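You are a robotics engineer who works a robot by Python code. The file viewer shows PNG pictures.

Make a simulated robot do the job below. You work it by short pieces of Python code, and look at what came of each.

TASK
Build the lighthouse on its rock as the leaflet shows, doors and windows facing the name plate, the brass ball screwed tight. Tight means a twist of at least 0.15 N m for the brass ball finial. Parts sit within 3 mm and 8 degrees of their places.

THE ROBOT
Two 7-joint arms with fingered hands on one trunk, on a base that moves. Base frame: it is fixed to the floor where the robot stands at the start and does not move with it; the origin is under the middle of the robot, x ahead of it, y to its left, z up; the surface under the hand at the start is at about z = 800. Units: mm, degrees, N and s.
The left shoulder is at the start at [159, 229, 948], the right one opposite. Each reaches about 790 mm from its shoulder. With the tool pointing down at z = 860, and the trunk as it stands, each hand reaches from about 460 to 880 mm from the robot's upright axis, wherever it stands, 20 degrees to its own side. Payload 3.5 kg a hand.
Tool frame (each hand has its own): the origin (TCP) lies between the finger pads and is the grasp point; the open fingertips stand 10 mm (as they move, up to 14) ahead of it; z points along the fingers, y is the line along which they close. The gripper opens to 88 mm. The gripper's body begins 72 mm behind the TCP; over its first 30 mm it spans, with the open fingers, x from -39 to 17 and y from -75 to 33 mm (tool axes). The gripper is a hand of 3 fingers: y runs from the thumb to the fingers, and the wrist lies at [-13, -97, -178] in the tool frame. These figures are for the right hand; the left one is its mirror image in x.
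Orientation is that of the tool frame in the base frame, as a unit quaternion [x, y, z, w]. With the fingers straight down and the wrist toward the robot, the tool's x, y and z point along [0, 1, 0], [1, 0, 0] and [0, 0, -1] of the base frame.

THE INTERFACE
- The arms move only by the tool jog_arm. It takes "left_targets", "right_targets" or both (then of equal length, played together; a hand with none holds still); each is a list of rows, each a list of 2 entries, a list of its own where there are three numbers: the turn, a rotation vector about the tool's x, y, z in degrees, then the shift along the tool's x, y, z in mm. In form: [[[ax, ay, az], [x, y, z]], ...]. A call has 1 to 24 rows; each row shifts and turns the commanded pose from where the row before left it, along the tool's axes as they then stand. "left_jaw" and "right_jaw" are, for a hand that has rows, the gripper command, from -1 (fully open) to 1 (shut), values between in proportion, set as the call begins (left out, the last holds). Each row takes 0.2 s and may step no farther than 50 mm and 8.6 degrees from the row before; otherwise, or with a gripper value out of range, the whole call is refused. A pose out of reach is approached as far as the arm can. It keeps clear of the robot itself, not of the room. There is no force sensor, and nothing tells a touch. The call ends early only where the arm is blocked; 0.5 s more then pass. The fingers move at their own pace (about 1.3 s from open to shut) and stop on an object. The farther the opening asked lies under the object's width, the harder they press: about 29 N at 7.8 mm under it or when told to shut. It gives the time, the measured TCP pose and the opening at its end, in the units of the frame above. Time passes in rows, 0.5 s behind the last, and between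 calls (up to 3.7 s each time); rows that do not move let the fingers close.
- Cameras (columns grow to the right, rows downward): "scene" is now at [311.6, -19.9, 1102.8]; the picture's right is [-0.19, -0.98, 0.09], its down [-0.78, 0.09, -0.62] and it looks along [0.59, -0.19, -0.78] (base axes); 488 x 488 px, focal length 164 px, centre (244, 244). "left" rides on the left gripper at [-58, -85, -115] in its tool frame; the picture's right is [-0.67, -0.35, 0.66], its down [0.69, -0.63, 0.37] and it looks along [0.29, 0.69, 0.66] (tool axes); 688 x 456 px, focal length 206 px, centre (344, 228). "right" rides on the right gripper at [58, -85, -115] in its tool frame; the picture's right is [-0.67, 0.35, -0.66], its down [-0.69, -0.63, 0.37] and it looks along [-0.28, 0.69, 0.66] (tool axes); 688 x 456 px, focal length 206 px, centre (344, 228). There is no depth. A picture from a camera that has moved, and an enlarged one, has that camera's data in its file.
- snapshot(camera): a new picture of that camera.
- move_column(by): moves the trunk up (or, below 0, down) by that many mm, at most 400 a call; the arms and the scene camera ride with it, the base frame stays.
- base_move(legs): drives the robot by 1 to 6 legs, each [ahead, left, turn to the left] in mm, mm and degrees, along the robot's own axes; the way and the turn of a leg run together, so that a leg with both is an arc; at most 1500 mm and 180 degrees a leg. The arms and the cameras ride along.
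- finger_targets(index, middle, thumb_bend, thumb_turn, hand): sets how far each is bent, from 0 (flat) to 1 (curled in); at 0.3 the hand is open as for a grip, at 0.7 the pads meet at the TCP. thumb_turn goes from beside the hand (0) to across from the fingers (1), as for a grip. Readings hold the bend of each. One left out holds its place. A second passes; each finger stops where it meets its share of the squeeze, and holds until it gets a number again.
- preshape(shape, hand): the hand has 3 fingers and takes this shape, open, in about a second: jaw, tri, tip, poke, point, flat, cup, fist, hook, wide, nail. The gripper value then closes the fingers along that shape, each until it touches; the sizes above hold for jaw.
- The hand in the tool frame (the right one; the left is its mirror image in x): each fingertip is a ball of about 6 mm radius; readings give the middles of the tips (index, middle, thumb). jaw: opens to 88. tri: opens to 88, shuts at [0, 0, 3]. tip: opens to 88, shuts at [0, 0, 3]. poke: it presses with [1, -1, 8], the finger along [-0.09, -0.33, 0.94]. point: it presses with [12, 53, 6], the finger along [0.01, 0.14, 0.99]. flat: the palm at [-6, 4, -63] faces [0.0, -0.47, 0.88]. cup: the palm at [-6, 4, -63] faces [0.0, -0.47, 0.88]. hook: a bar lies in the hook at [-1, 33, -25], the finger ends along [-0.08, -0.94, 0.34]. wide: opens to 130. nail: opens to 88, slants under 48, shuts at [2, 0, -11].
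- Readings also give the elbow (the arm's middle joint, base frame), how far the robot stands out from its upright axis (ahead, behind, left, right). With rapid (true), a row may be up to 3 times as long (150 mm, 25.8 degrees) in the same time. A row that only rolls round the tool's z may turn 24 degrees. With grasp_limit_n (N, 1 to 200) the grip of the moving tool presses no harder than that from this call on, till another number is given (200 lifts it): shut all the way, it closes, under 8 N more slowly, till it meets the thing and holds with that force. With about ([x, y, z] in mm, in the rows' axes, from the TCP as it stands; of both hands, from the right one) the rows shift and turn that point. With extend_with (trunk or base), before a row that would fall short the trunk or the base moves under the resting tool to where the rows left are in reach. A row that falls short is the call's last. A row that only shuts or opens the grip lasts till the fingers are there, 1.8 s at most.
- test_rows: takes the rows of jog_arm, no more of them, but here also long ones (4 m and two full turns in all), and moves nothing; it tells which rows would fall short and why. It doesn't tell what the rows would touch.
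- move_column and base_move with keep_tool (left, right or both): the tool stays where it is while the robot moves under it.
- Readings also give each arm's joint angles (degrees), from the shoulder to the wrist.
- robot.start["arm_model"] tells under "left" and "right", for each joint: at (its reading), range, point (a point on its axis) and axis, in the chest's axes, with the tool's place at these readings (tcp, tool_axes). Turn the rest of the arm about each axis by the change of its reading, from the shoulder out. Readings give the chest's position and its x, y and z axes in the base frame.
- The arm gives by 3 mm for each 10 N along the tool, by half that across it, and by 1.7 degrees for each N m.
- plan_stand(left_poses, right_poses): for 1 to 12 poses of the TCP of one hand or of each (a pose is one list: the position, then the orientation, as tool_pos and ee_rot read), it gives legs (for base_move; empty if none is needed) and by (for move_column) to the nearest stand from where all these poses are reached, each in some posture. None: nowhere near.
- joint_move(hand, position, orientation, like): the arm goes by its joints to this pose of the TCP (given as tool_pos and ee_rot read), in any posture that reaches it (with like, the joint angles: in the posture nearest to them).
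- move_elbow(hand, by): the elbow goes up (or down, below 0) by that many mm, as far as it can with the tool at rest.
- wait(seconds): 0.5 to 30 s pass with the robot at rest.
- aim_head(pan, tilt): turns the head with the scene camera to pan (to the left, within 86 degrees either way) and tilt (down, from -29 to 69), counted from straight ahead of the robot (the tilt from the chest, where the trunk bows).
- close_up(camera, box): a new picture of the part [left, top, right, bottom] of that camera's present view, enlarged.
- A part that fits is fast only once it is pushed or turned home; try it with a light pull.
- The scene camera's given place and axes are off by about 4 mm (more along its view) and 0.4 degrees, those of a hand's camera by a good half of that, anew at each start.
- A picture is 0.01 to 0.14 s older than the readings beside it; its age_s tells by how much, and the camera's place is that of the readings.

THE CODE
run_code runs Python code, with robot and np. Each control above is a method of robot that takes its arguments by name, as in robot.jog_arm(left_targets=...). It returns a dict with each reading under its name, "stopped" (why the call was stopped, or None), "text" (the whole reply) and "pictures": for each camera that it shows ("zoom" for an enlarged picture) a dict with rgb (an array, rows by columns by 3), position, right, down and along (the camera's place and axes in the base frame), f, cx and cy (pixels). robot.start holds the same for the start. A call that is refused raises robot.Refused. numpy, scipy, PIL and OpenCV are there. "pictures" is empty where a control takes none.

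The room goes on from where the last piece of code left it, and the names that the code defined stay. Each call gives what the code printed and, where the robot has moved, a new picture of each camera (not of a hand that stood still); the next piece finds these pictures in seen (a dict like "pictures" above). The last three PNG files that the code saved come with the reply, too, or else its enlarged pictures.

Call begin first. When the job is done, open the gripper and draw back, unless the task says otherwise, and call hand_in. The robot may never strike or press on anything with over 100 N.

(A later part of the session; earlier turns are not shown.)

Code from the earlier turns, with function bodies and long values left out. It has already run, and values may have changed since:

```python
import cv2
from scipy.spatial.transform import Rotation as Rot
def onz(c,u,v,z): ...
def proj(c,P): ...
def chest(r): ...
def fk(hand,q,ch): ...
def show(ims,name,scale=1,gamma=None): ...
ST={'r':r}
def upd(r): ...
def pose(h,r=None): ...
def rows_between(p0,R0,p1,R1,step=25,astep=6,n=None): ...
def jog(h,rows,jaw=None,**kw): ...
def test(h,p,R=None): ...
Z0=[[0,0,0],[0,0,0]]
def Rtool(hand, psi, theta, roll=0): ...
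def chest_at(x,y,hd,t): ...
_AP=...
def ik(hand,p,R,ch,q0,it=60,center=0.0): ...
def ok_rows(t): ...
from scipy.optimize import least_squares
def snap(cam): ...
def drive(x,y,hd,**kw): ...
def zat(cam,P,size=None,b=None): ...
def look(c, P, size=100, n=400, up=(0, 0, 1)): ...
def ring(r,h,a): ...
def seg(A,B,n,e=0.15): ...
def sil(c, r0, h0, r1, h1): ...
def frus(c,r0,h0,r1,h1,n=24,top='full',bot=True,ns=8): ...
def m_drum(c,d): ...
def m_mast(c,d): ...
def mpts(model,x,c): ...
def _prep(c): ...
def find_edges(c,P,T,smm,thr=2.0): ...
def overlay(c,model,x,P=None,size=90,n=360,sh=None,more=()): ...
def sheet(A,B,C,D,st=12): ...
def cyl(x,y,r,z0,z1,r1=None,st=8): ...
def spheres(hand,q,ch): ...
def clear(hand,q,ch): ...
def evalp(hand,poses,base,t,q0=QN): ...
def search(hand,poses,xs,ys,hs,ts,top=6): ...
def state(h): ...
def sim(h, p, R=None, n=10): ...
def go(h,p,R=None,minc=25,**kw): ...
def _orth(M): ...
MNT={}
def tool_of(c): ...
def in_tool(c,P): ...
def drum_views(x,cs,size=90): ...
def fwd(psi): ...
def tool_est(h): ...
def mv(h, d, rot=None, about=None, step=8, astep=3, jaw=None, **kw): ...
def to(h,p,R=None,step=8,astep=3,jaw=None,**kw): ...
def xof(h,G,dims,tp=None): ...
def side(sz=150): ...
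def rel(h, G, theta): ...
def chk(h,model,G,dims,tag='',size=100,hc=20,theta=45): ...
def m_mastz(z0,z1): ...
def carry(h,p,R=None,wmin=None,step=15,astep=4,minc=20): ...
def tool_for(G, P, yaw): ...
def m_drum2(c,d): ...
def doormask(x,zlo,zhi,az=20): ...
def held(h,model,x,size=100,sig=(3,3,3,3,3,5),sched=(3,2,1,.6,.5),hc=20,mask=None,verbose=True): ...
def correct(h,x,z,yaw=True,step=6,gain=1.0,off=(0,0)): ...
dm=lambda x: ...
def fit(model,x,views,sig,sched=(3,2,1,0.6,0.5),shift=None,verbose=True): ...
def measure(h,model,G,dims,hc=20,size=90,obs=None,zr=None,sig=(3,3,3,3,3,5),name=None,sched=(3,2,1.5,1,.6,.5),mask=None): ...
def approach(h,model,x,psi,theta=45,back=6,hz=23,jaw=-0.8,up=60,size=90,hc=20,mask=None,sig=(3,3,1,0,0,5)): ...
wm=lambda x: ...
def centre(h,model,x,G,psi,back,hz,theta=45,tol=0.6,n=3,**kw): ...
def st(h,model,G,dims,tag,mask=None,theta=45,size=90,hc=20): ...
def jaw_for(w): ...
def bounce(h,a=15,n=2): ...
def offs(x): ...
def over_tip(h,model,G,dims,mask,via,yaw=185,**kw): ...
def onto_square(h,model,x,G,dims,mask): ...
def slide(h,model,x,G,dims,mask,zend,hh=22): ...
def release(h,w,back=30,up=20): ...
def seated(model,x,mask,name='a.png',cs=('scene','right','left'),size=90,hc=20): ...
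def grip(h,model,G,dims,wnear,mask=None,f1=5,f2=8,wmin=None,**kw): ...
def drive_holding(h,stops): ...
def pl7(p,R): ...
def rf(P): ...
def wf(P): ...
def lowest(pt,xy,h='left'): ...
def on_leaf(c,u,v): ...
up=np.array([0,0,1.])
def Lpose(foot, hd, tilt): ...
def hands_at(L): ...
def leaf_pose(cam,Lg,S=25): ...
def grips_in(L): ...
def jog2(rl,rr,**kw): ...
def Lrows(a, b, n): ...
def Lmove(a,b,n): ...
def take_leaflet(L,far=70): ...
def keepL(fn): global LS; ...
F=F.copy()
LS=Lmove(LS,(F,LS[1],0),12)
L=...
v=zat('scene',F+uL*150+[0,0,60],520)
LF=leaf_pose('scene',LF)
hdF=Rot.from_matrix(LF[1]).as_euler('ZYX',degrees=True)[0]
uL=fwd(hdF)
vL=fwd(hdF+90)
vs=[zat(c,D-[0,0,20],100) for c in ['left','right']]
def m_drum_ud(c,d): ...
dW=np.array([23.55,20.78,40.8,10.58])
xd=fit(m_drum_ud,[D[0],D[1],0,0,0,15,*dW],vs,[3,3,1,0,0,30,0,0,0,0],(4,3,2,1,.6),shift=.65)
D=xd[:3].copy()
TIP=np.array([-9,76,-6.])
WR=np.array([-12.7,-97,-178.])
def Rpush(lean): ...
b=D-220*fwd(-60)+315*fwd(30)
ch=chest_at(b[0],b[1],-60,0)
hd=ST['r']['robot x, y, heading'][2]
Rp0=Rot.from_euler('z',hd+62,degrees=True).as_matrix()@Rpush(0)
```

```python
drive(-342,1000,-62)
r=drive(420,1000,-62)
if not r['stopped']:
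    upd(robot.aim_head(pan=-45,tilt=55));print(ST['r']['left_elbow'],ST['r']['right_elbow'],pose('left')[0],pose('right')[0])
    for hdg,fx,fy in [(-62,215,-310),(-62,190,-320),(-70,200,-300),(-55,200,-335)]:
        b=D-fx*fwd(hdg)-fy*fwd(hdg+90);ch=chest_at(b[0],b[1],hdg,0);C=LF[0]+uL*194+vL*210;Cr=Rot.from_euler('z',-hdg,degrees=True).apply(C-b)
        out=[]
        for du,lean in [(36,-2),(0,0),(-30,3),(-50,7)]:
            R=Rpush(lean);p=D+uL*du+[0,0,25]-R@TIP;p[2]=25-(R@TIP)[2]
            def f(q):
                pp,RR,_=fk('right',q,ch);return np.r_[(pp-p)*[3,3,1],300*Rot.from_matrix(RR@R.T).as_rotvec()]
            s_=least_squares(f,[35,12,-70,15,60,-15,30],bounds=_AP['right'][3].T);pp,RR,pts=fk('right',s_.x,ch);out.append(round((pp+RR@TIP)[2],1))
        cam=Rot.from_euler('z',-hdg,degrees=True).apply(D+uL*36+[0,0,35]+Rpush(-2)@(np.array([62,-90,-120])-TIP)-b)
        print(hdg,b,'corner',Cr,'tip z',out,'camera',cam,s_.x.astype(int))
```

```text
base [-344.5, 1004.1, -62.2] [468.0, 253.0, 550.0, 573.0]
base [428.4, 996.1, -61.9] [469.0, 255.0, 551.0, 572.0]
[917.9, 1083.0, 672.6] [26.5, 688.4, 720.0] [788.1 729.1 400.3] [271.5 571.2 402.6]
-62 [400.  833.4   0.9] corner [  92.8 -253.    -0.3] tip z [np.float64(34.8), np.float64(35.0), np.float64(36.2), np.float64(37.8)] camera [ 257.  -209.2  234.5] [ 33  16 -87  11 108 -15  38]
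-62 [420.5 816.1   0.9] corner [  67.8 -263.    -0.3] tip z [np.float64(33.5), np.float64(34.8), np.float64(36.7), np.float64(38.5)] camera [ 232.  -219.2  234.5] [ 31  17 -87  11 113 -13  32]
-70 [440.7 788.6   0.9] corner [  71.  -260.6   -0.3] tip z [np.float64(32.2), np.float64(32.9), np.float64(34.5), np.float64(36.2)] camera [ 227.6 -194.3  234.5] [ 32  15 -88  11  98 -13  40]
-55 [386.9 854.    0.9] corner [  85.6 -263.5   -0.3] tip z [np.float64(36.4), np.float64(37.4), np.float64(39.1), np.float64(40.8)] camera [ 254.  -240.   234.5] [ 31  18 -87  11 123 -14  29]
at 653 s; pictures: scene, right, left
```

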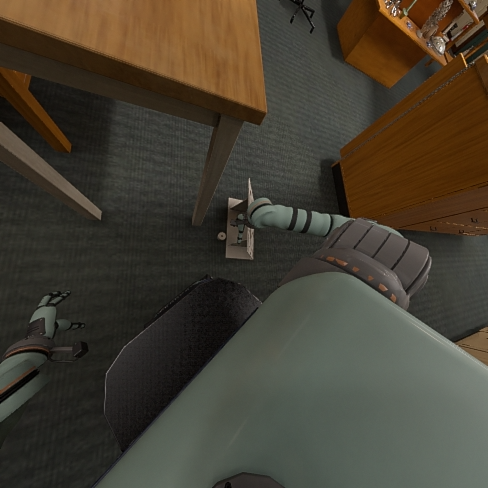

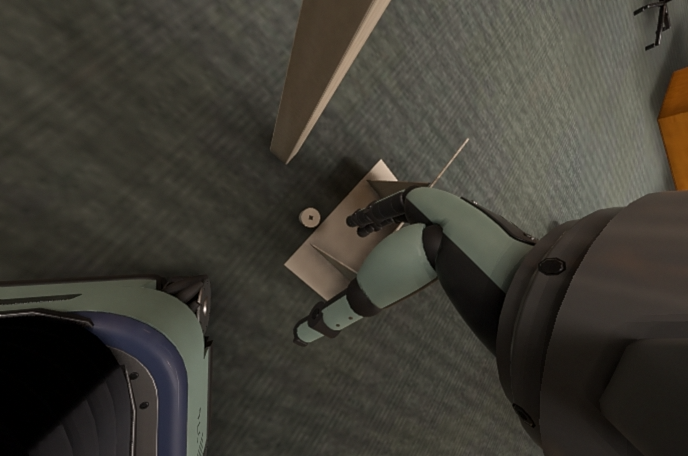

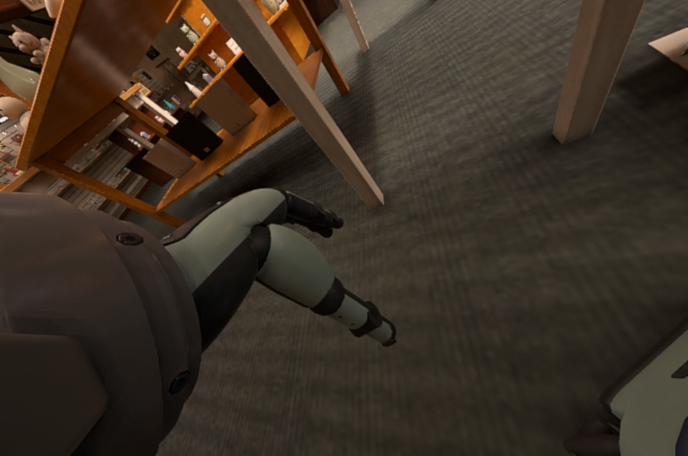

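```python
rr_=snap('right');print('base corner',rf(onz(rr_,210,278,30)),rf(onz(rr_,212,343,30)))
Rz=lambda a:Rot.from_euler('z',a,degrees=True).as_matrix()
Rq=Rz(-35)@Rpush(0)
go('right',wf([235,-320,380]),Rq@Rot.from_rotvec([-0.2,0,0]).as_matrix(),step=20)
r=upd(robot.finger_targets(index=0.3,middle=0.1,thumb_bend=0.6,thumb_turn=1.0,hand='right'));print(r['right_fingertips'])
drive(400,835,-62)
TIP=np.array(ST['r']['right_fingertips'][1])
def tipto(du,z,dv=0,lean=0,yaw=-35,step=12,do=True):
    R=Rot.from_rotvec(vL*np.radians(lean)).as_matrix()@Rz(yaw)@Rpush(0);p=np.r_[(D+uL*du+vL*dv)[:2],z]-R@TIP
    t=test('right',p,R);print(t['text'].split('\n')[0][:200])
    if do:
        to('right',p,R,step=step);p1,R1=tool_est('right');e=p1+R1@TIP-D;print('   tip u,v,z',round(e@uL,1),round(e@vL,1),round((p1+R1@TIP)[2],1),ST['r']['right_elbow'])
print((Rot.from_rotvec(vL*0.1).as_matrix()@[0,0,-1])@uL)
tipto(50,200,step=20);tipto(45,90)
tipto(40,34,do=False)
upd(robot.aim_head(pan=-60,tilt=62))
v=zat('scene',D+[0,0,30],350);show([look(v,D+[0,0,30],350,500,up=vL)],'a.png',gamma=0.6)
```

```text
base corner [ 202.5 -194.    30. ] [  61.8 -199.5   30. ]
right at [257.4 629.5 377.6] err [-0.7 -1.3 -2.4] rot err [0.1 0.1 0.1] w 82.2 q [-17.1, 44.0, -8.5, 127.5, 46.2, -83.7, 129.8] elbow [32.7, 783.6, 709.9]
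   clearance (248, 'table')
[[6.1, 48.2, 2.9], [-10.4, 76.9, -5.6], [-0.5, -18.2, 3.1]]
base [395.6, 840.5, -62.2] [469.0, 255.0, 550.0, 521.0]
-0.09983341664682817
every row is in reach
right at [324.  517.7 249.2] err [-2.7  1.8 -1.4] [-0.4 -0.   0.1] w 51.1 q [0.5, 29.8, -23.6, 97.8, 40.4, -66.4, 118.8] (112, 'table')
   tip u,v,z 47.1 0.7 198.8 [86.2, 620.7, 619.9]
every row is in reach
right at [324.  515.7 142.8] err [ 2.2 -1.4  2.2] [ 0.4 -0.2  0.1] w 51.1 q [14.3, 22.4, -28.0, 61.9, 40.6, -43.5, 102.2] (103, 'table')
   tip u,v,z 47.7 -0.5 91.8 [151.1, 580.2, 580.0]
every row is in reach
at 664 s; pictures: scene, right, left, a.png
```

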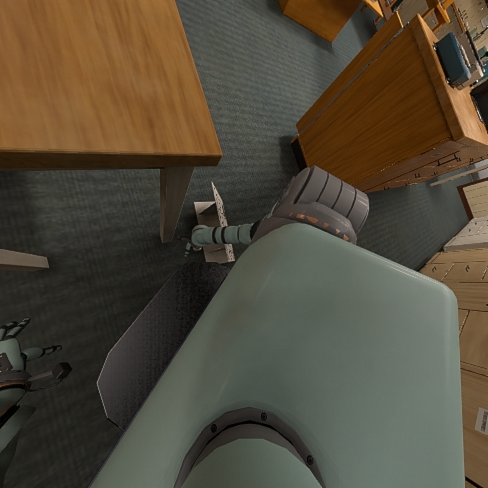

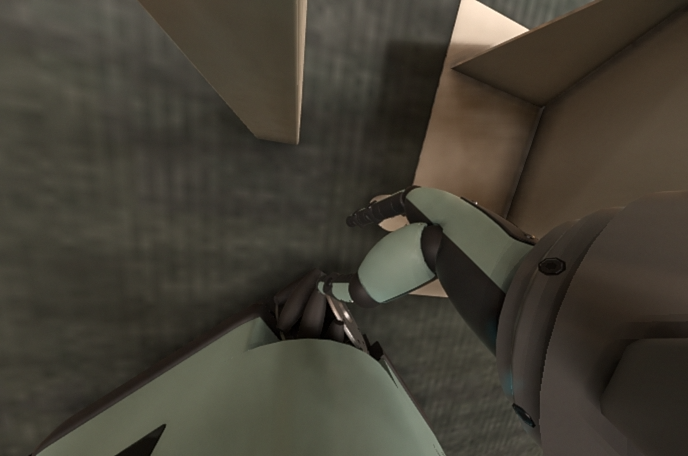

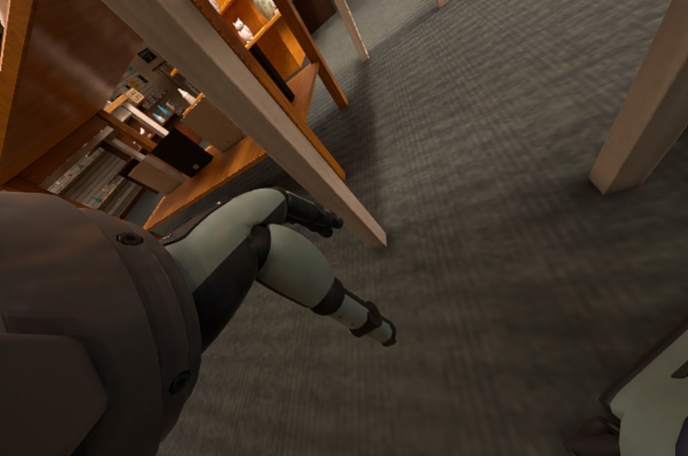

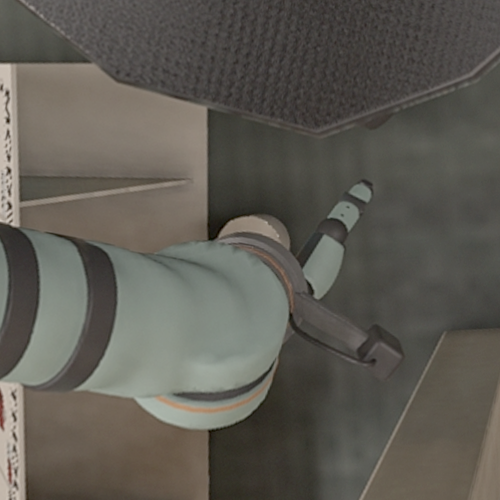

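```python
tipto(42,34,step=8)
def peek(name='a.png',P=None,sz=200):
    P=D-uL*20+[0,0,20] if P is None else P
    show([look(zat('right',P,sz),P,sz,450),look(zat('scene',P,sz),P,sz,450,up=vL)],name,gamma=0.6)
peek('a.png')
tipto(12,34,step=4);peek('b.png')
```

```text
every row is in reach
right at [320.  518.   84.5] err [ 1.1  0.1 -0.1] [-0.1 -0.2  0. ] w 51.1 q [31.0, 12.3, -30.3, 18.8, 64.9, -20.9, 63.9] (84, 'table')
   tip u,v,z 43.2 0.3 33.8 [247.8, 542.3, 562.6]
every row is in reach
right at [315.3 519.   82.6] err [25.5 -6.2 -2. ] [-0.1 -0.   0. ] w 51.1 q [31.3, 12.7, -33.5, 18.0, 68.7, -20.0, 62.8] (84, 'table')
   tip u,v,z 38.3 0.1 32.0 [246.2, 538.4, 562.6]
at 667 s; pictures: scene, right, a.png, b.png
```

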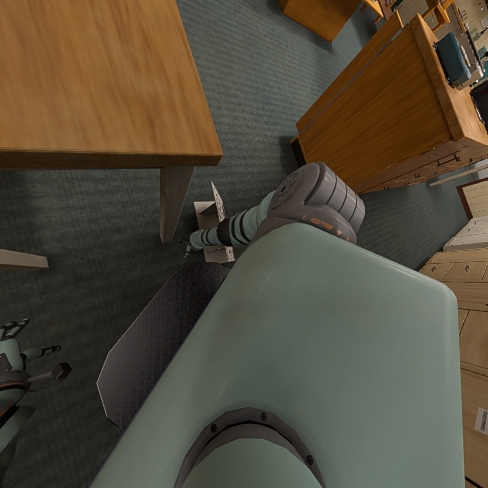

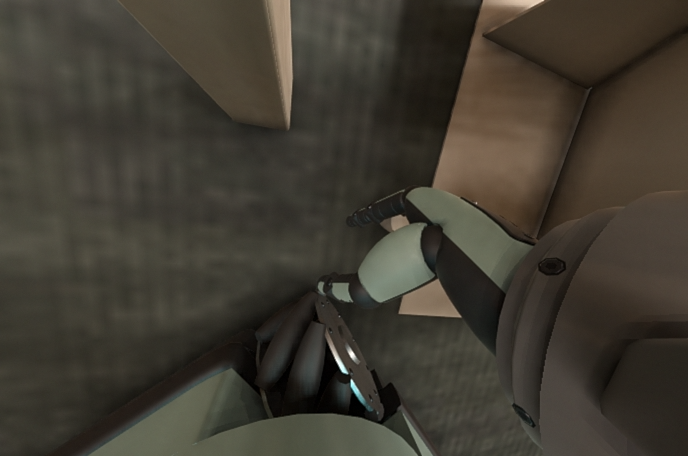

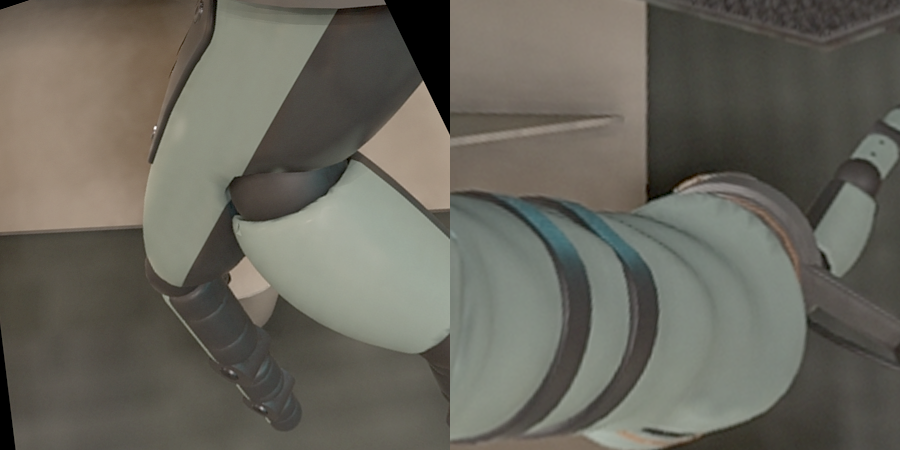

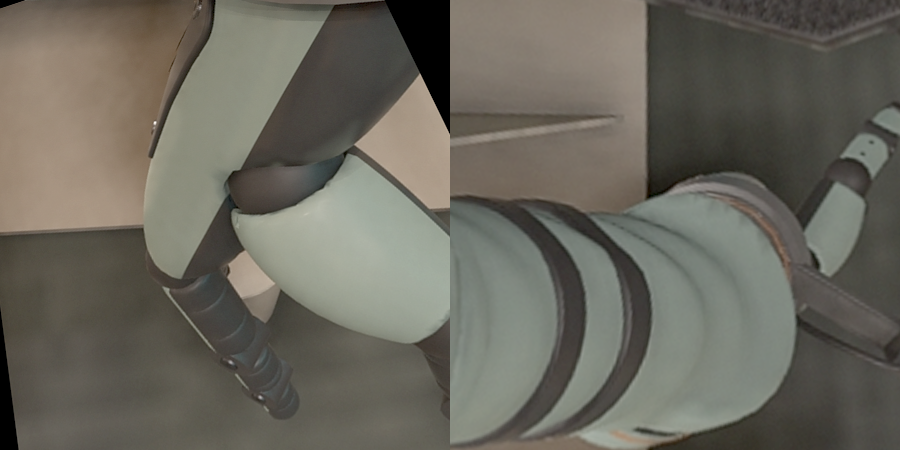

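```python
print([l for l in ST['r']['text'].split('\n') if not l.startswith(('left','right','chest','head','stands','robot','trunk','time'))])
def tipnow():
    p1,R1=tool_est('right');e=p1+R1@TIP-D;return np.array([e@uL,e@vL,(p1+R1@TIP)[2]])
def extra(): return [l for l in ST['r']['text'].split('\n') if not l.startswith(('left_','right_','chest','head','stands','robot','trunk','time'))]
mv('right',[0,0,3],step=3);print(tipnow(),extra())
for i in range(3):
    t=tipnow()
    if t[0]<14: break
    mv('right',uL*(12-t[0])-vL*t[1]+[0,0,36-t[2]],step=4);print(tipnow(),extra(),ST['r']['right_joint angles'])
peek('a.png')
```

```text
[]
[38.3  1.  36.2] ["right joints allow a turn about the tool's z of: [10.0, 0.0]"]
[38.3  0.9 36.3] ["right hand out of reach, approached as far as the arm can: row 1 (row 1: the arm would meet the robot's body; short by 4.0 mm and 0.0 degrees)", "right joints allow a turn about the tool's z of: [10.0, 0.0]"] [28.7, 15.1, -35.7, 25.5, 60.4, -22.1, 74.7]
[38.3  0.8 36.3] ["right hand out of reach, approached as far as the arm can: row 1 (row 1: the arm would meet the robot's body; short by 4.0 mm and 0.0 degrees)", "right joints allow a turn about the tool's z of: [10.0, 0.0]"] [28.7, 15.1, -35.6, 25.5, 60.4, -22.1, 74.7]
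[38.4  0.8 36.3] ["right hand out of reach, approached as far as the arm can: row 1 (row 1: the arm would meet the robot's body; short by 4.0 mm and 0.0 degrees)", "right joints allow a turn about the tool's z of: [10.0, 0.0]"] [28.7, 15.1, -35.6, 25.5, 60.5, -22.1, 74.7]
at 668 s; pictures: scene, right, a.png
```

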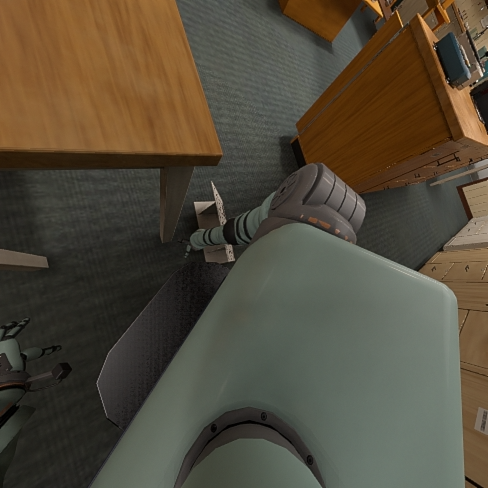

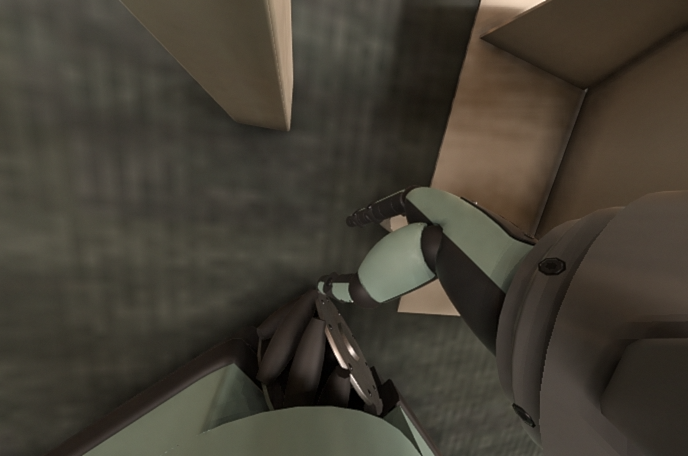

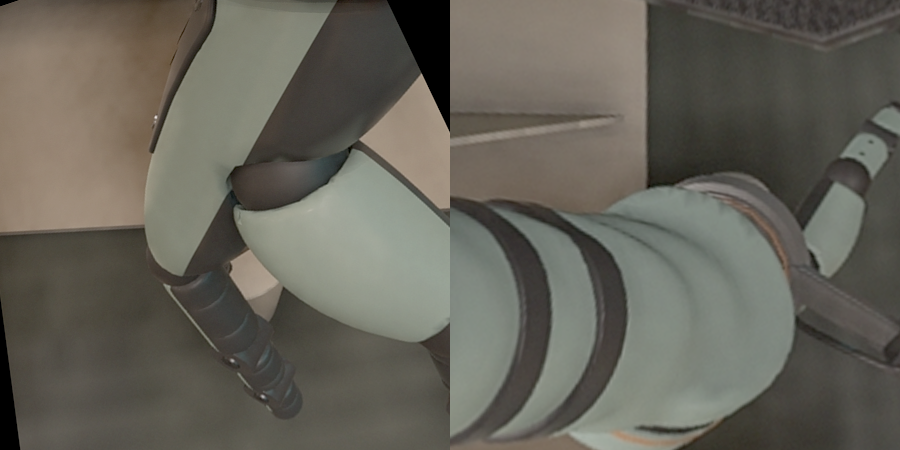

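```python
r=upd(robot.finger_targets(thumb_bend=0.85,hand='right'));print(r['right_fingertips'])
for du in [12,-20,-50]:
    t=tipnow();p,R=tool_est('right');print(du,robot.test_rows(right_targets=rows_between(p,R,p+uL*(du-t[0])+[0,0,35.5-t[2]],R,step=4))['text'].split('\n')[0][:200])
for i in range(2):
    t=tipnow()
    if t[0]<14: break
    mv('right',uL*(12-t[0])-vL*t[1]+[0,0,35.5-t[2]],step=4);print(tipnow(),extra(),ST['r']['right_joint angles'])
peek('a.png')
```

```text
[[6.1, 48.2, 2.9], [-10.4, 76.9, -5.6], [7.2, 15.2, -9.3]]
12 every row is in reach
-20 every row is in reach
-50 every row is in reach
[12.8 -0.  36.6] ["right joints allow a turn about the tool's z of: [20.0, 0.0]"] [26.6, 16.6, -34.4, 25.7, 65.9, -21.2, 67.2]
at 671 s; pictures: scene, right, a.png
```

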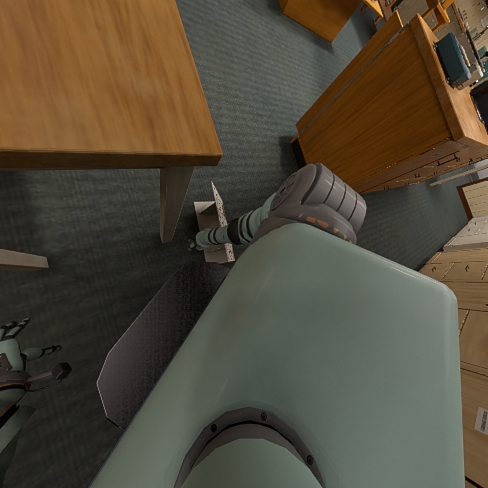

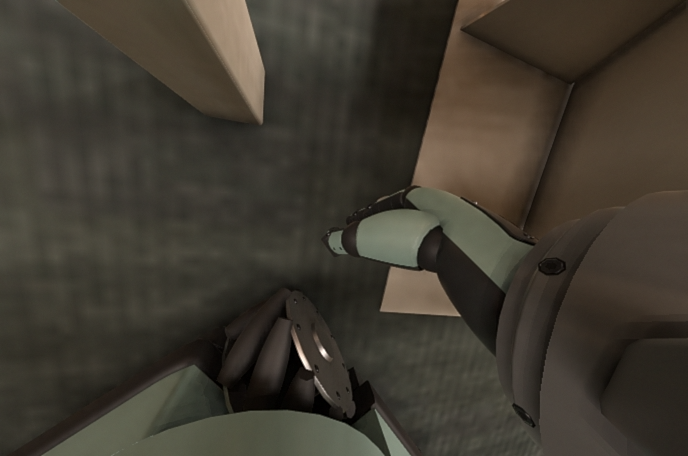

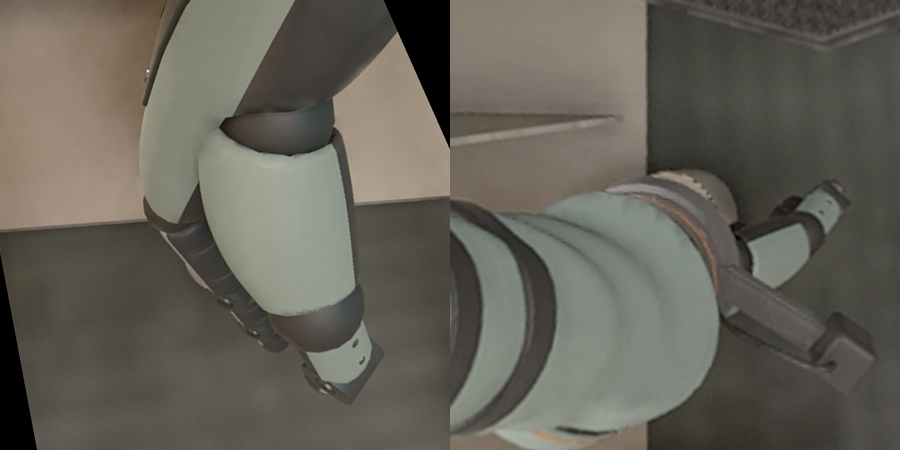

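```python
Ro=Rtool('left',-205,60);po=np.array([520,500,470.])-Ro@MNT['left'][0];print(po,rf(po),sim('left',po,Ro),test('left',po,Ro)['text'][:200])
q,ok=ik('left',po,Ro,chest(ST['r']),ST['r']['left_joint angles']);print(ok,q,spheres('left',q,chest(ST['r']))[::3].round())
```

```text
[477.6 423.5 341.7] [ 407.4 -122.1  341.7] ((245, 'table'), 22, [68, 20, -83, 74, 58, -22, 36]) every row is in reach
left fingertips at the last pose, as now bent (base frame): [[454.0, 383.0, 341.0], [464.0, 375.0, 334.0], [500.0, 468.0, 340.0]]
True [ 68.5  20.5 -83.7  74.9  58.  -22.2  36.1] [[693. 789. 866.  62.]
 [746. 711. 748.  62.]
 [799. 632. 630.  62.]
 [736. 578. 583.  55.]
 [641. 496. 513.  55.]
 [603. 466. 483.  50.]
 [586. 455. 464.  50.]
 [575. 448. 451.  45.]
 [560. 440. 435.  45.]
 [544. 431. 418.  45.]]
at 671 s; pictures: scene
```

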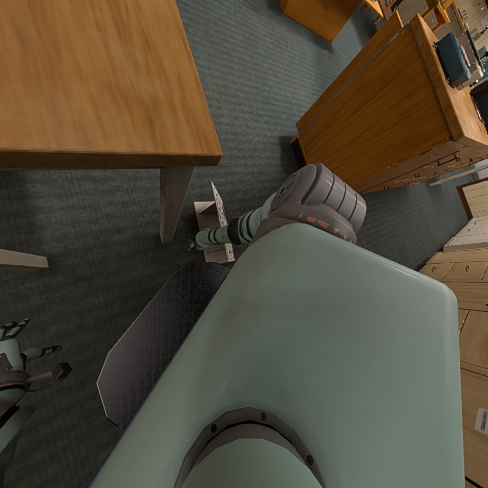

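```python
go('left',po,Ro,step=20)
def peek(name='a.png',P=None,sz=200):
    P=D-uL*30+[0,0,20] if P is None else P
    global PK;PK=[look(zat('left',P,sz),P,sz,450),look(zat('scene',P,sz),P,sz,450,up=vL)];show(PK,name,gamma=0.6)
peek()
```

```text
left at [479.3 423.  339.8] err [ 1.7 -0.5 -1.9] rot err [-0.  -0.3  0.2] w 86.8 q [67.2, 20.7, -82.0, 75.9, 56.7, -23.9, 36.4] elbow [799.8, 638.0, 625.2]
   clearance (246, 'table')
at 676 s; pictures: scene, right, left, a.png
```

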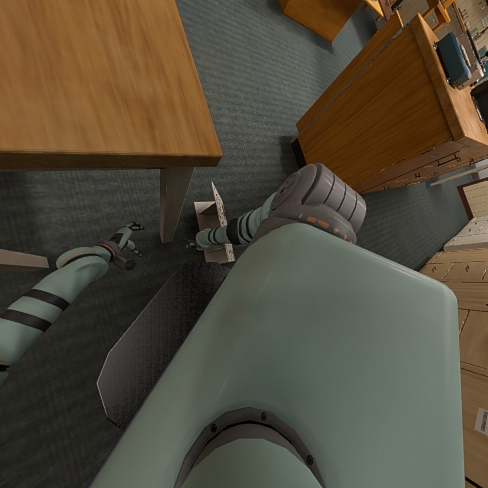

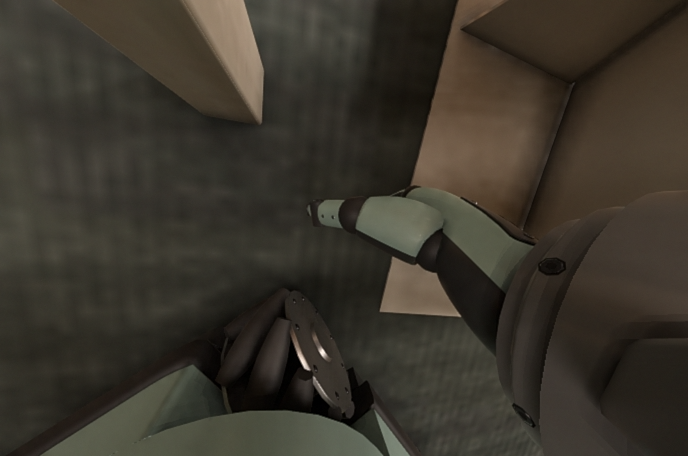

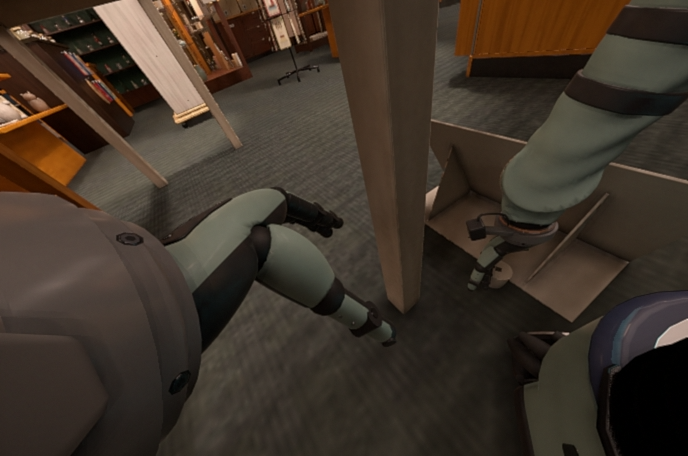

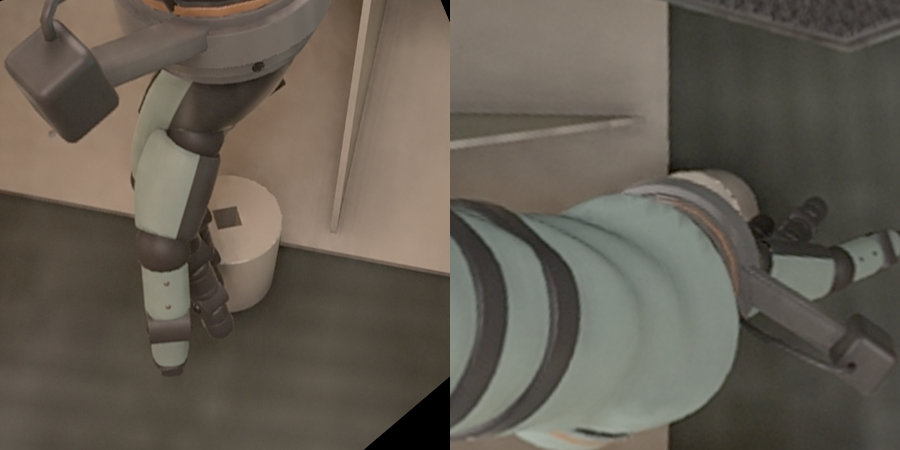

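```python
P=onz(PK[0],228,217,41.5);print('hole',(P-D)@uL,(P-D)@vL)
vs=[zat('left',P-[0,0,20],80),zat('scene',P-[0,0,20],80)]
xd2=fit(m_drum_ud,[P[0],P[1],0.5,0,0,xd[5],*dW],vs[:1],[3,3,0,0,0,40,0,0,0,0],(4,3,2,1,.6));print('drum',(xd2[:3]-D)@uL,(xd2[:3]-D)@vL,'tip',tipnow(),ST['r']['right_fingertips'])
e=[onz(PK[0],0,191,2.5),onz(PK[0],449,273,2.5)];print('edge',[((p-D)@uL).round(1) for p in e],'gusset',((onz(PK[0],335,230,2.5)-D)@vL).round(1))
p1,R1=tool_est('right');im=overlay(vs[0],m_drum_ud,xd2,size=110,n=450);v=look(vs[0],xd2[:3]+[0,0,15],110,450)
for t in ST['r']['right_fingertips']:
    u=proj(v,p1+R1@t);cv2.circle(im,(int(u[0]),int(u[1])),24,(255,0,0),1)
show([im],'a.png',gamma=0.6)
```

```text
hole -20.01898772057831 3.6146895618224693
[209.78, 506.1, 0.5, 0.0, 0.0, 12.53, 23.55, 20.78, 40.8, 10.58] sd [0.08, 0.04, 1.39] inl [59] of 120 rms 0.11
drum -18.836777980562356 3.578093440992009 tip [12.5 -0.8 35.3] [[6.1, 48.2, 2.9], [-9.2, 79.2, -8.4], [39.0, 9.5, -12.0]]
edge [np.float64(-38.1), np.float64(-39.6)] gusset 47.1
at 676 s; pictures: a.png
```

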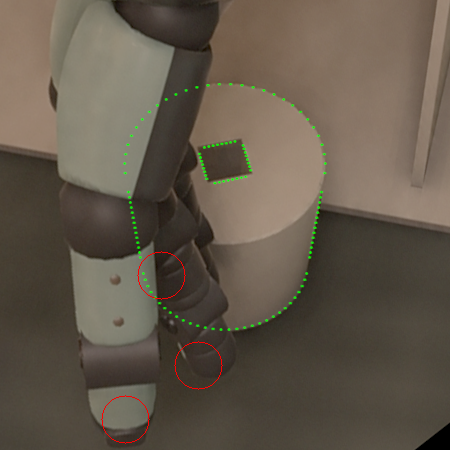

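```python
TIP=np.array(ST['r']['right_fingertips'][1]);t=tipnow();print(t)
mv('right',uL*3+vL*(3.6-t[1])+[0,0,35-t[2]],step=3);t=tipnow();print(t,extra())
mv('right',uL*(-18-t[0])+vL*(3.6-t[1])+[0,0,35-t[2]],step=6);print(tipnow(),extra())
upd(robot.wait(seconds=1));peek()
```

```text
[11.4 -4.4 35.6]
[13.9  3.6 35.7] ["right joints allow a turn about the tool's z of: [20.0, 0.0]"]
[-18.7   4.7  35.4] ["right joints allow a turn about the tool's z of: [20.0, 0.0]"]
at 681 s; pictures: scene, right, a.png
```

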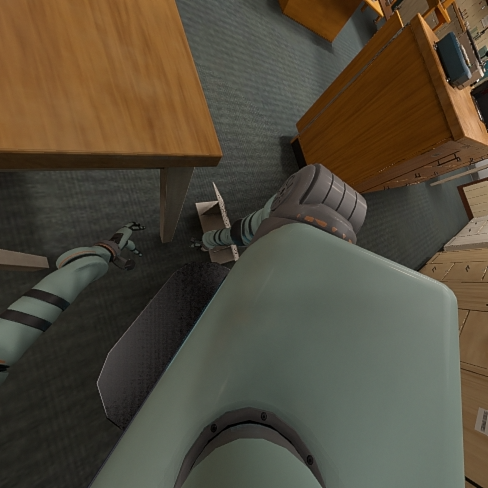

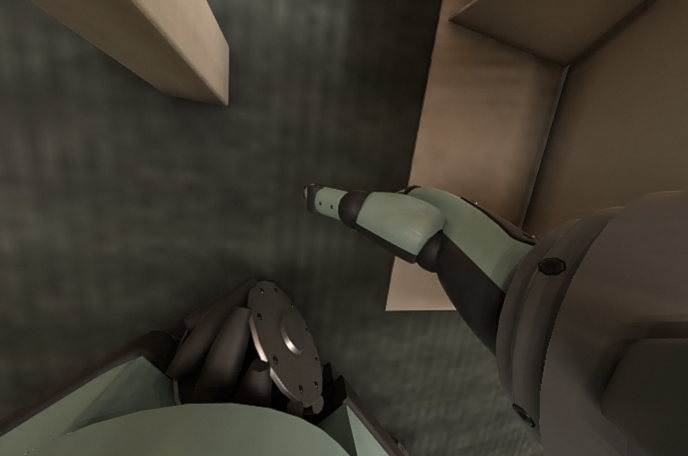

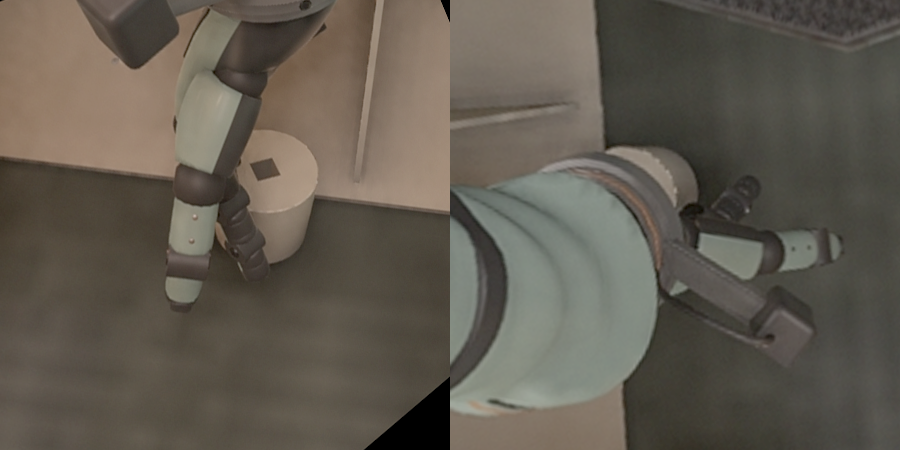

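```python
P=onz(PK[0],264,169,41.5)
v0=zat('left',P-[0,0,20],80)
xd2=fit(m_drum_ud,[P[0],P[1],0.5,0,0,xd2[5]+3,*dW],[v0],[3,3,0,0,0,40,0,0,0,0],(4,3,2,1,.6))
e=[onz(PK[0],0,156,2.5),onz(PK[0],449,211,2.5)];e2=[onz(PK[1],597-450,0,2.5),onz(PK[1],627-450,449,2.5)]
for a,b in (e,e2): d=b-a;print('edge heading',np.degrees(np.arctan2(d[1],d[0]))%180-90)
d=e2[0]-e2[1];vL=d/np.linalg.norm(d);vL*=np.sign(vL[1]);uL=np.cross(vL,up);D=xd2[:3].copy()
print('edge u',[((p-D)@uL).round(1) for p in e+e2],'gusset v',((onz(PK[0],358,183,2.5)-D)@vL).round(1),'tip',tipnow())
t=tipnow();mv('right',uL*2-vL*t[1],step=3);t=tipnow();print(t)
p0,R0=tool_est('right');piv=np.r_[(D-uL*20.8)[:2],1.0];rows=[];pp,RR=p0,R0
a0=np.arctan2(t[2]-1,t[0]+20.8)
for k in range(1,13):
    a=a0+(np.radians(92)-a0)*k/12;rad=max(58.0,np.hypot(t[2]-1,t[0]+20.8)-2.0*k)
    tip=piv+uL*rad*np.cos(a)+up*rad*np.sin(a);R=Rot.from_rotvec(vL*np.radians(6*k/12)).as_matrix()@R0;p=tip-R@TIP
    rows+=rows_between(pp,RR,p,R,n=1);pp,RR=p,R
tt=robot.test_rows(right_targets=rows);print(tt['text'][:200])
if ok_rows(tt): jog('right',rows);print(tipnow(),extra())
upd(robot.wait(seconds=1.5));peek()
```

```text
[183.41, 523.06, 0.5, 0.0, 0.0, 19.44, 23.55, 20.78, 40.8, 10.58] sd [0.07, 0.04, 1.07] inl [54] of 120 rms 0.11
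edge heading -9.755423181855761
edge heading -10.240480550687565
edge u [np.float64(-18.2), np.float64(-20.0), np.float64(-16.8), np.float64(-16.8)] gusset v 41.3 tip [ 29.7 -11.2  35.5]
[32.3 -1.2 35.7]
every row is in reach
right fingertips at the last pose, as now bent (base frame): [[194.0, 536.0, 69.0], [162.0, 530.0, 59.0], [232.0, 508.0, 105.0]]
[-23.1   0.9  59. ] ["right joints allow a turn about the tool's z of: [40.0, -20.0]"]
at 686 s; pictures: scene, right, a.png
```

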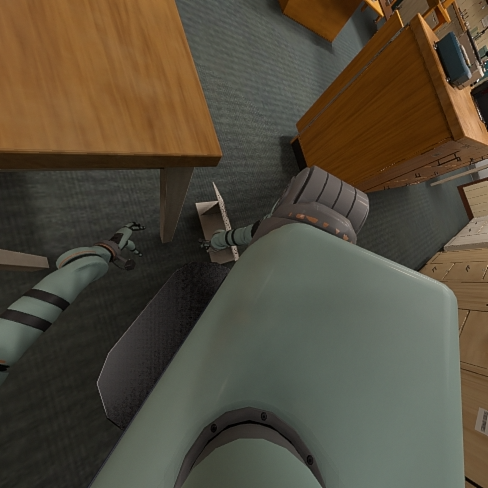

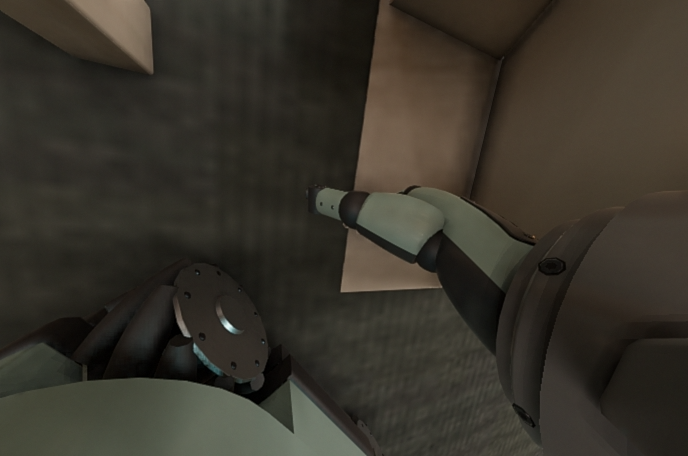

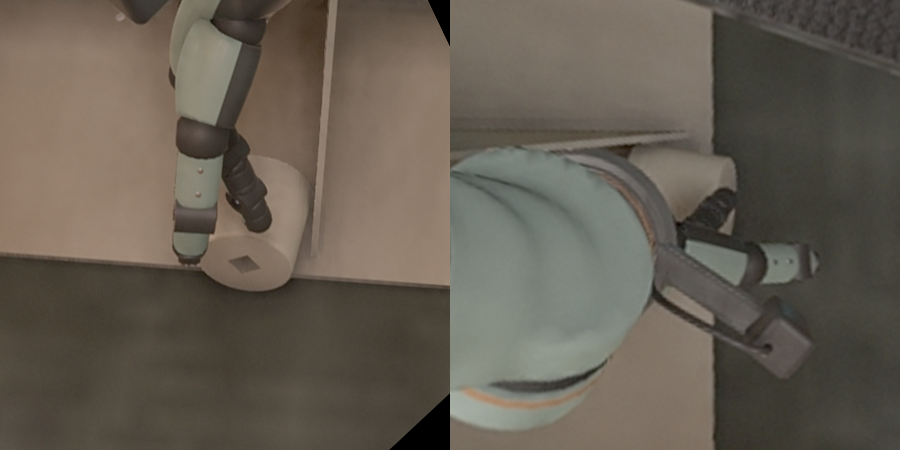

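```python
Pf=onz(PK[0],244,264,23);Pe=onz(PK[0],200,268,2.5);print('face',(Pf-D)@uL,(Pf-D)@vL,'edge',(Pe-D)@uL,rf(Pf))
fu,fv=(Pf-D)@uL,(Pf-D)@vL
t=tipnow();mv('right',uL*(fu+22-t[0])+vL*(fv-2-t[1])+[0,0,6],step=8)
p0,R0=tool_est('right');R=Rot.from_rotvec(vL*np.radians(1)).as_matrix()@R0
def tip_pose(du,dv,z): return np.r_[(D+uL*du+vL*dv)[:2],z]-R@TIP
for z in (36,38,40):
    rows=rows_between(p0,R0,tip_pose(fu+16,fv-2,z),R,step=8)+rows_between(tip_pose(fu+16,fv-2,z),R,tip_pose(fu-27,fv-6,z+1),R,step=4)
    tt=robot.test_rows(right_targets=rows);print(z,tt['text'].split('\n')[0][:200])
    if ok_rows(tt): jog('right',rows);print(tipnow(),extra());break
upd(robot.wait(seconds=1));peek(P=D-uL*50+[0,0,20])
```

```text
face -7.216081391670476 10.537072667426512 edge -18.612884476311415 [ 169.4 -335.1   23. ]
36 every row is in reach
[-34.8   3.7  37.4] ["right joints allow a turn about the tool's z of: [10.0, 0.0]"]
at 692 s; pictures: scene, right, a.png
```

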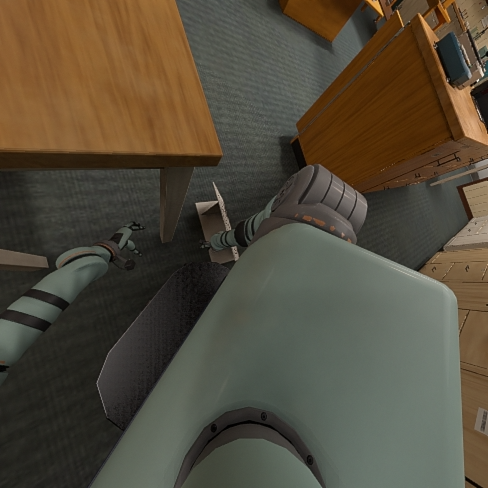

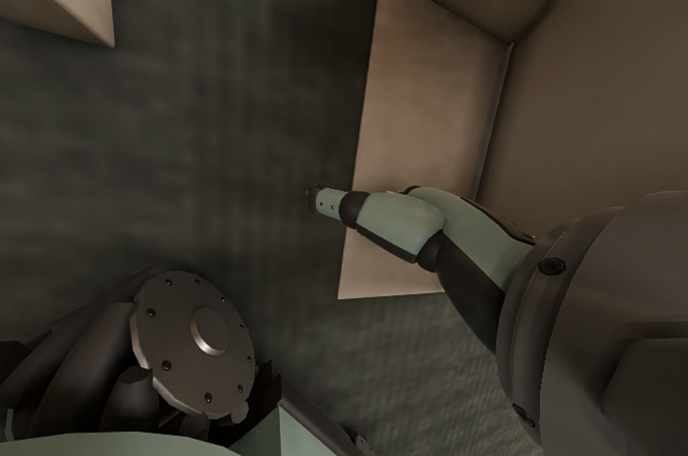

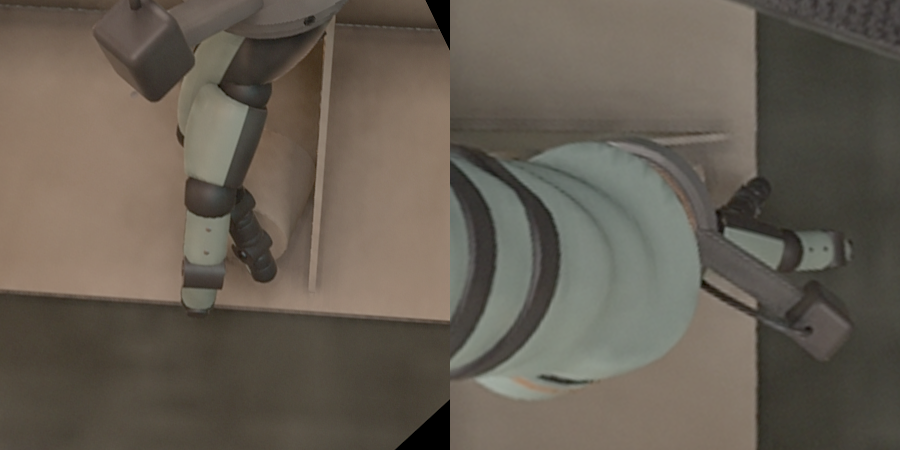

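```python
mv('right',uL*25+[0,0,8],step=6);mv('right',uL*35+[0,0,50],step=10)
peek(P=D-uL*50+[0,0,20]);PKs=PK
go('right',wf([235,-320,380]),Rq@Rot.from_rotvec([-0.2,0,0]).as_matrix(),step=20)
upd(robot.preshape(shape='jaw',hand='right'))
hd=ST['r']['robot x, y, heading'][2]
go('left',wf([430,150,400]),Rtool('left',hd-100,80),step=20)
drive(420,1000,-62)
v=zat('scene',D-uL*100+[0,0,20],480);LKF=look(v,D-uL*100+[0,0,20],480,600,up=vL);show([LKF],'b.png',gamma=0.6)
```

```text
right at [221.4 484.2 379.7] err [-0.7  0.5 -0.3] rot err [-0.4  0.2  0.1] w 44.3 q [-19.1, 44.1, -8.1, 127.6, 44.6, -81.4, 128.6] elbow [-0.9, 638.4, 715.7]
   clearance (118, 'table')
left at [728.6 528.4 398. ] err [-0.2 -2.  -2. ] rot err [-0.1  0.1 -0.4] w 86.8 q [23.5, 47.4, -42.3, 121.4, 15.3, -61.7, 78.6] elbow [872.9, 886.0, 634.0]
   clearance (298, 'table')
base [424.0, 996.8, -62.1] [494.0, 256.0, 513.0, 522.0]
at 706 s; pictures: scene, right, left, a.png, b.png
```

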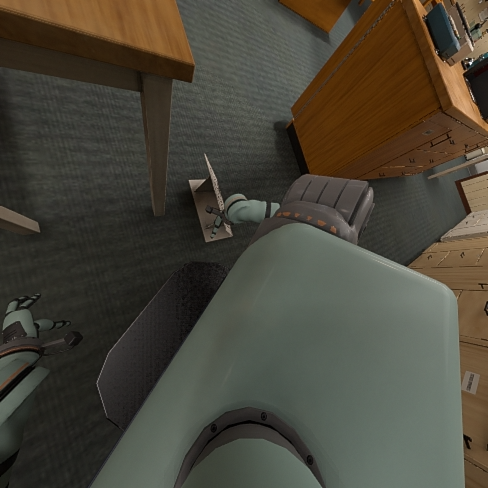

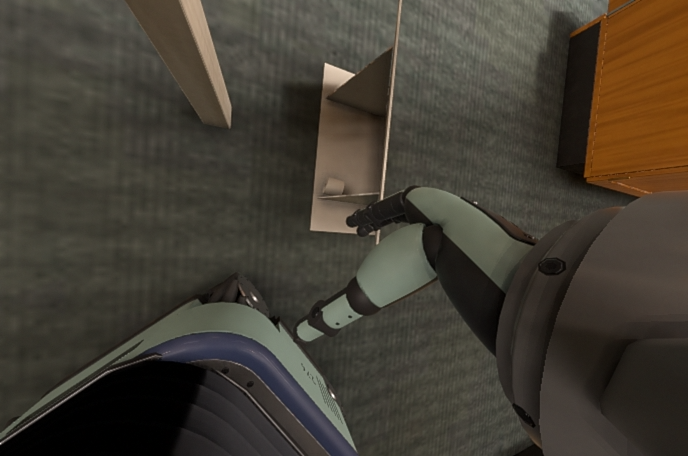

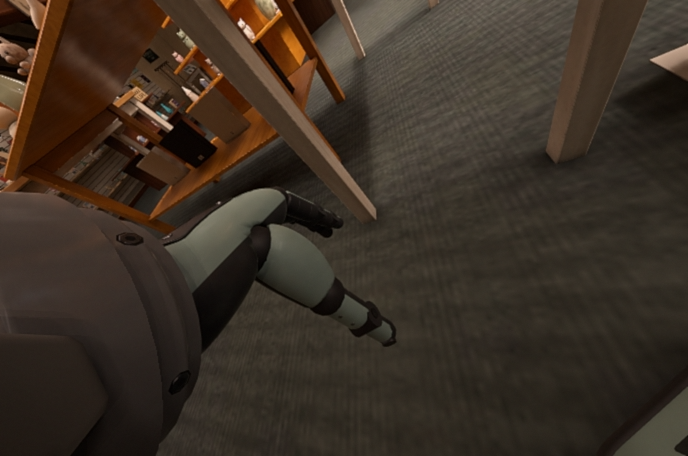

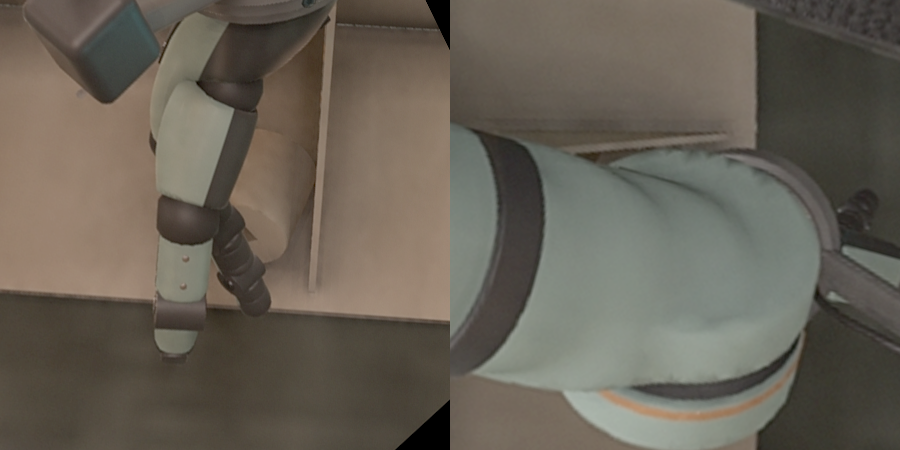

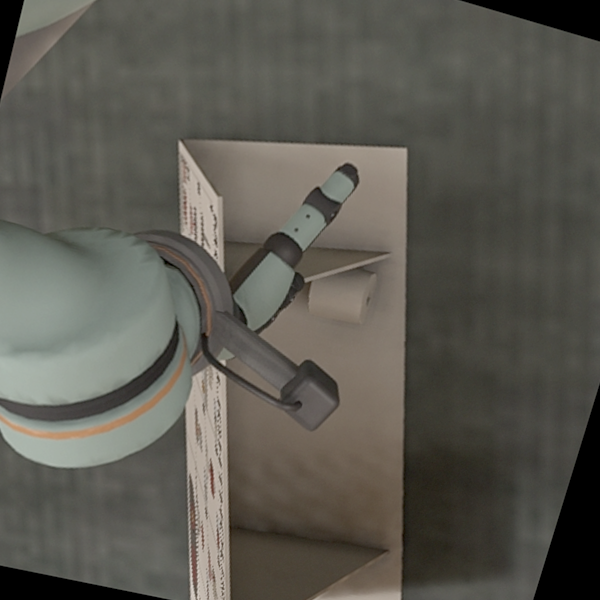

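```python
c1=onz(LKF,180,141,3);c2=onz(LKF,408,148,2);print(c1,c2,np.linalg.norm(c1-c2))
hdF=np.degrees(np.arctan2(uL[1],uL[0]));Fg=c1-vL*209.5;Fg[2]=0;print(Fg,hdF)
b=Fg-uL*375
drive(-400,1000,-62);drive(-430,900,hdF)
hd=ST['r']['robot x, y, heading'][2]
Hn=hands_at(Lpose(wf([340,0,130]),hd,8))
for h in Hn: go(h,*Hn[h],step=20,jaw=jaw_for(36))
drive(b[0]-30,b[1]+5,hdF);drive(b[0],b[1],hdF)
upd(robot.aim_head(pan=0,tilt=55));upd(robot.wait(seconds=0.5))
L=leaf_pose('scene',Lpose(Fg,hdF,0),S=35);print(rf(L[0]),pose('left')[0],pose('right')[0],hands_at(L))
```

```text
[ -3.4 679.3   3. ] [187.6 647.6   2. ] 193.58961577779408
[-40.7 473.1   0. ] -10.240480550687563
base [-390.5, 1003.8, -62.3] [494.0, 257.0, 513.0, 522.0]
base [-429.5, 903.5, -10.9] [494.0, 252.0, 513.0, 522.0]
left at [ 31.2 942.  391.2] err [-1.7  0.4  0.2] rot err [ 0.1  0.  -0.1] w 34.6 q [37.8, 33.2, -39.3, 111.4, 47.5, -103.7, 86.9] elbow [-121.9, 1217.1, 595.5]
   clearance (586, 'table')
right at [-13.9 695.7 391.8] err [ 0.5 -0.4  0.8] rot err [-0.1 -0.1 -0. ] w 34.8 q [39.7, 34.1, -41.4, 111.2, 48.4, -103.7, 89.1] elbow [-250.9, 492.9, 598.7]
   clearance (428, 'table')
base [-442.7, 539.3, -10.4] [509.0, 251.0, 440.0, 441.0]
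base [-407.1, 540.2, -10.4] [509.0, 252.0, 440.0, 441.0]
leaflet foot [-41.7 474.3   1. ] heading -9.9 tilt 0.0 roll -0.0 n 114 rms 0.08
[371.4   1.1   1. ] [ 53.8 586.9 389.6] [ 10.  339.4 390.9] {'left': (array([119.8, 572.8, 244.6]), array([[ 0.2,  0.9, -0.5],
       [ 1. , -0.1,  0.1],
       [-0. , -0.5, -0.9]])), 'right': (array([ 76.6, 326.6, 244.7]), array([[ 0.2,  0.9, -0.5],
       [ 1. , -0.1,  0.1],
       [-0. , -0.5, -0.9]]))}
at 726 s; pictures: scene, right, left, 1350_zoom.png
```

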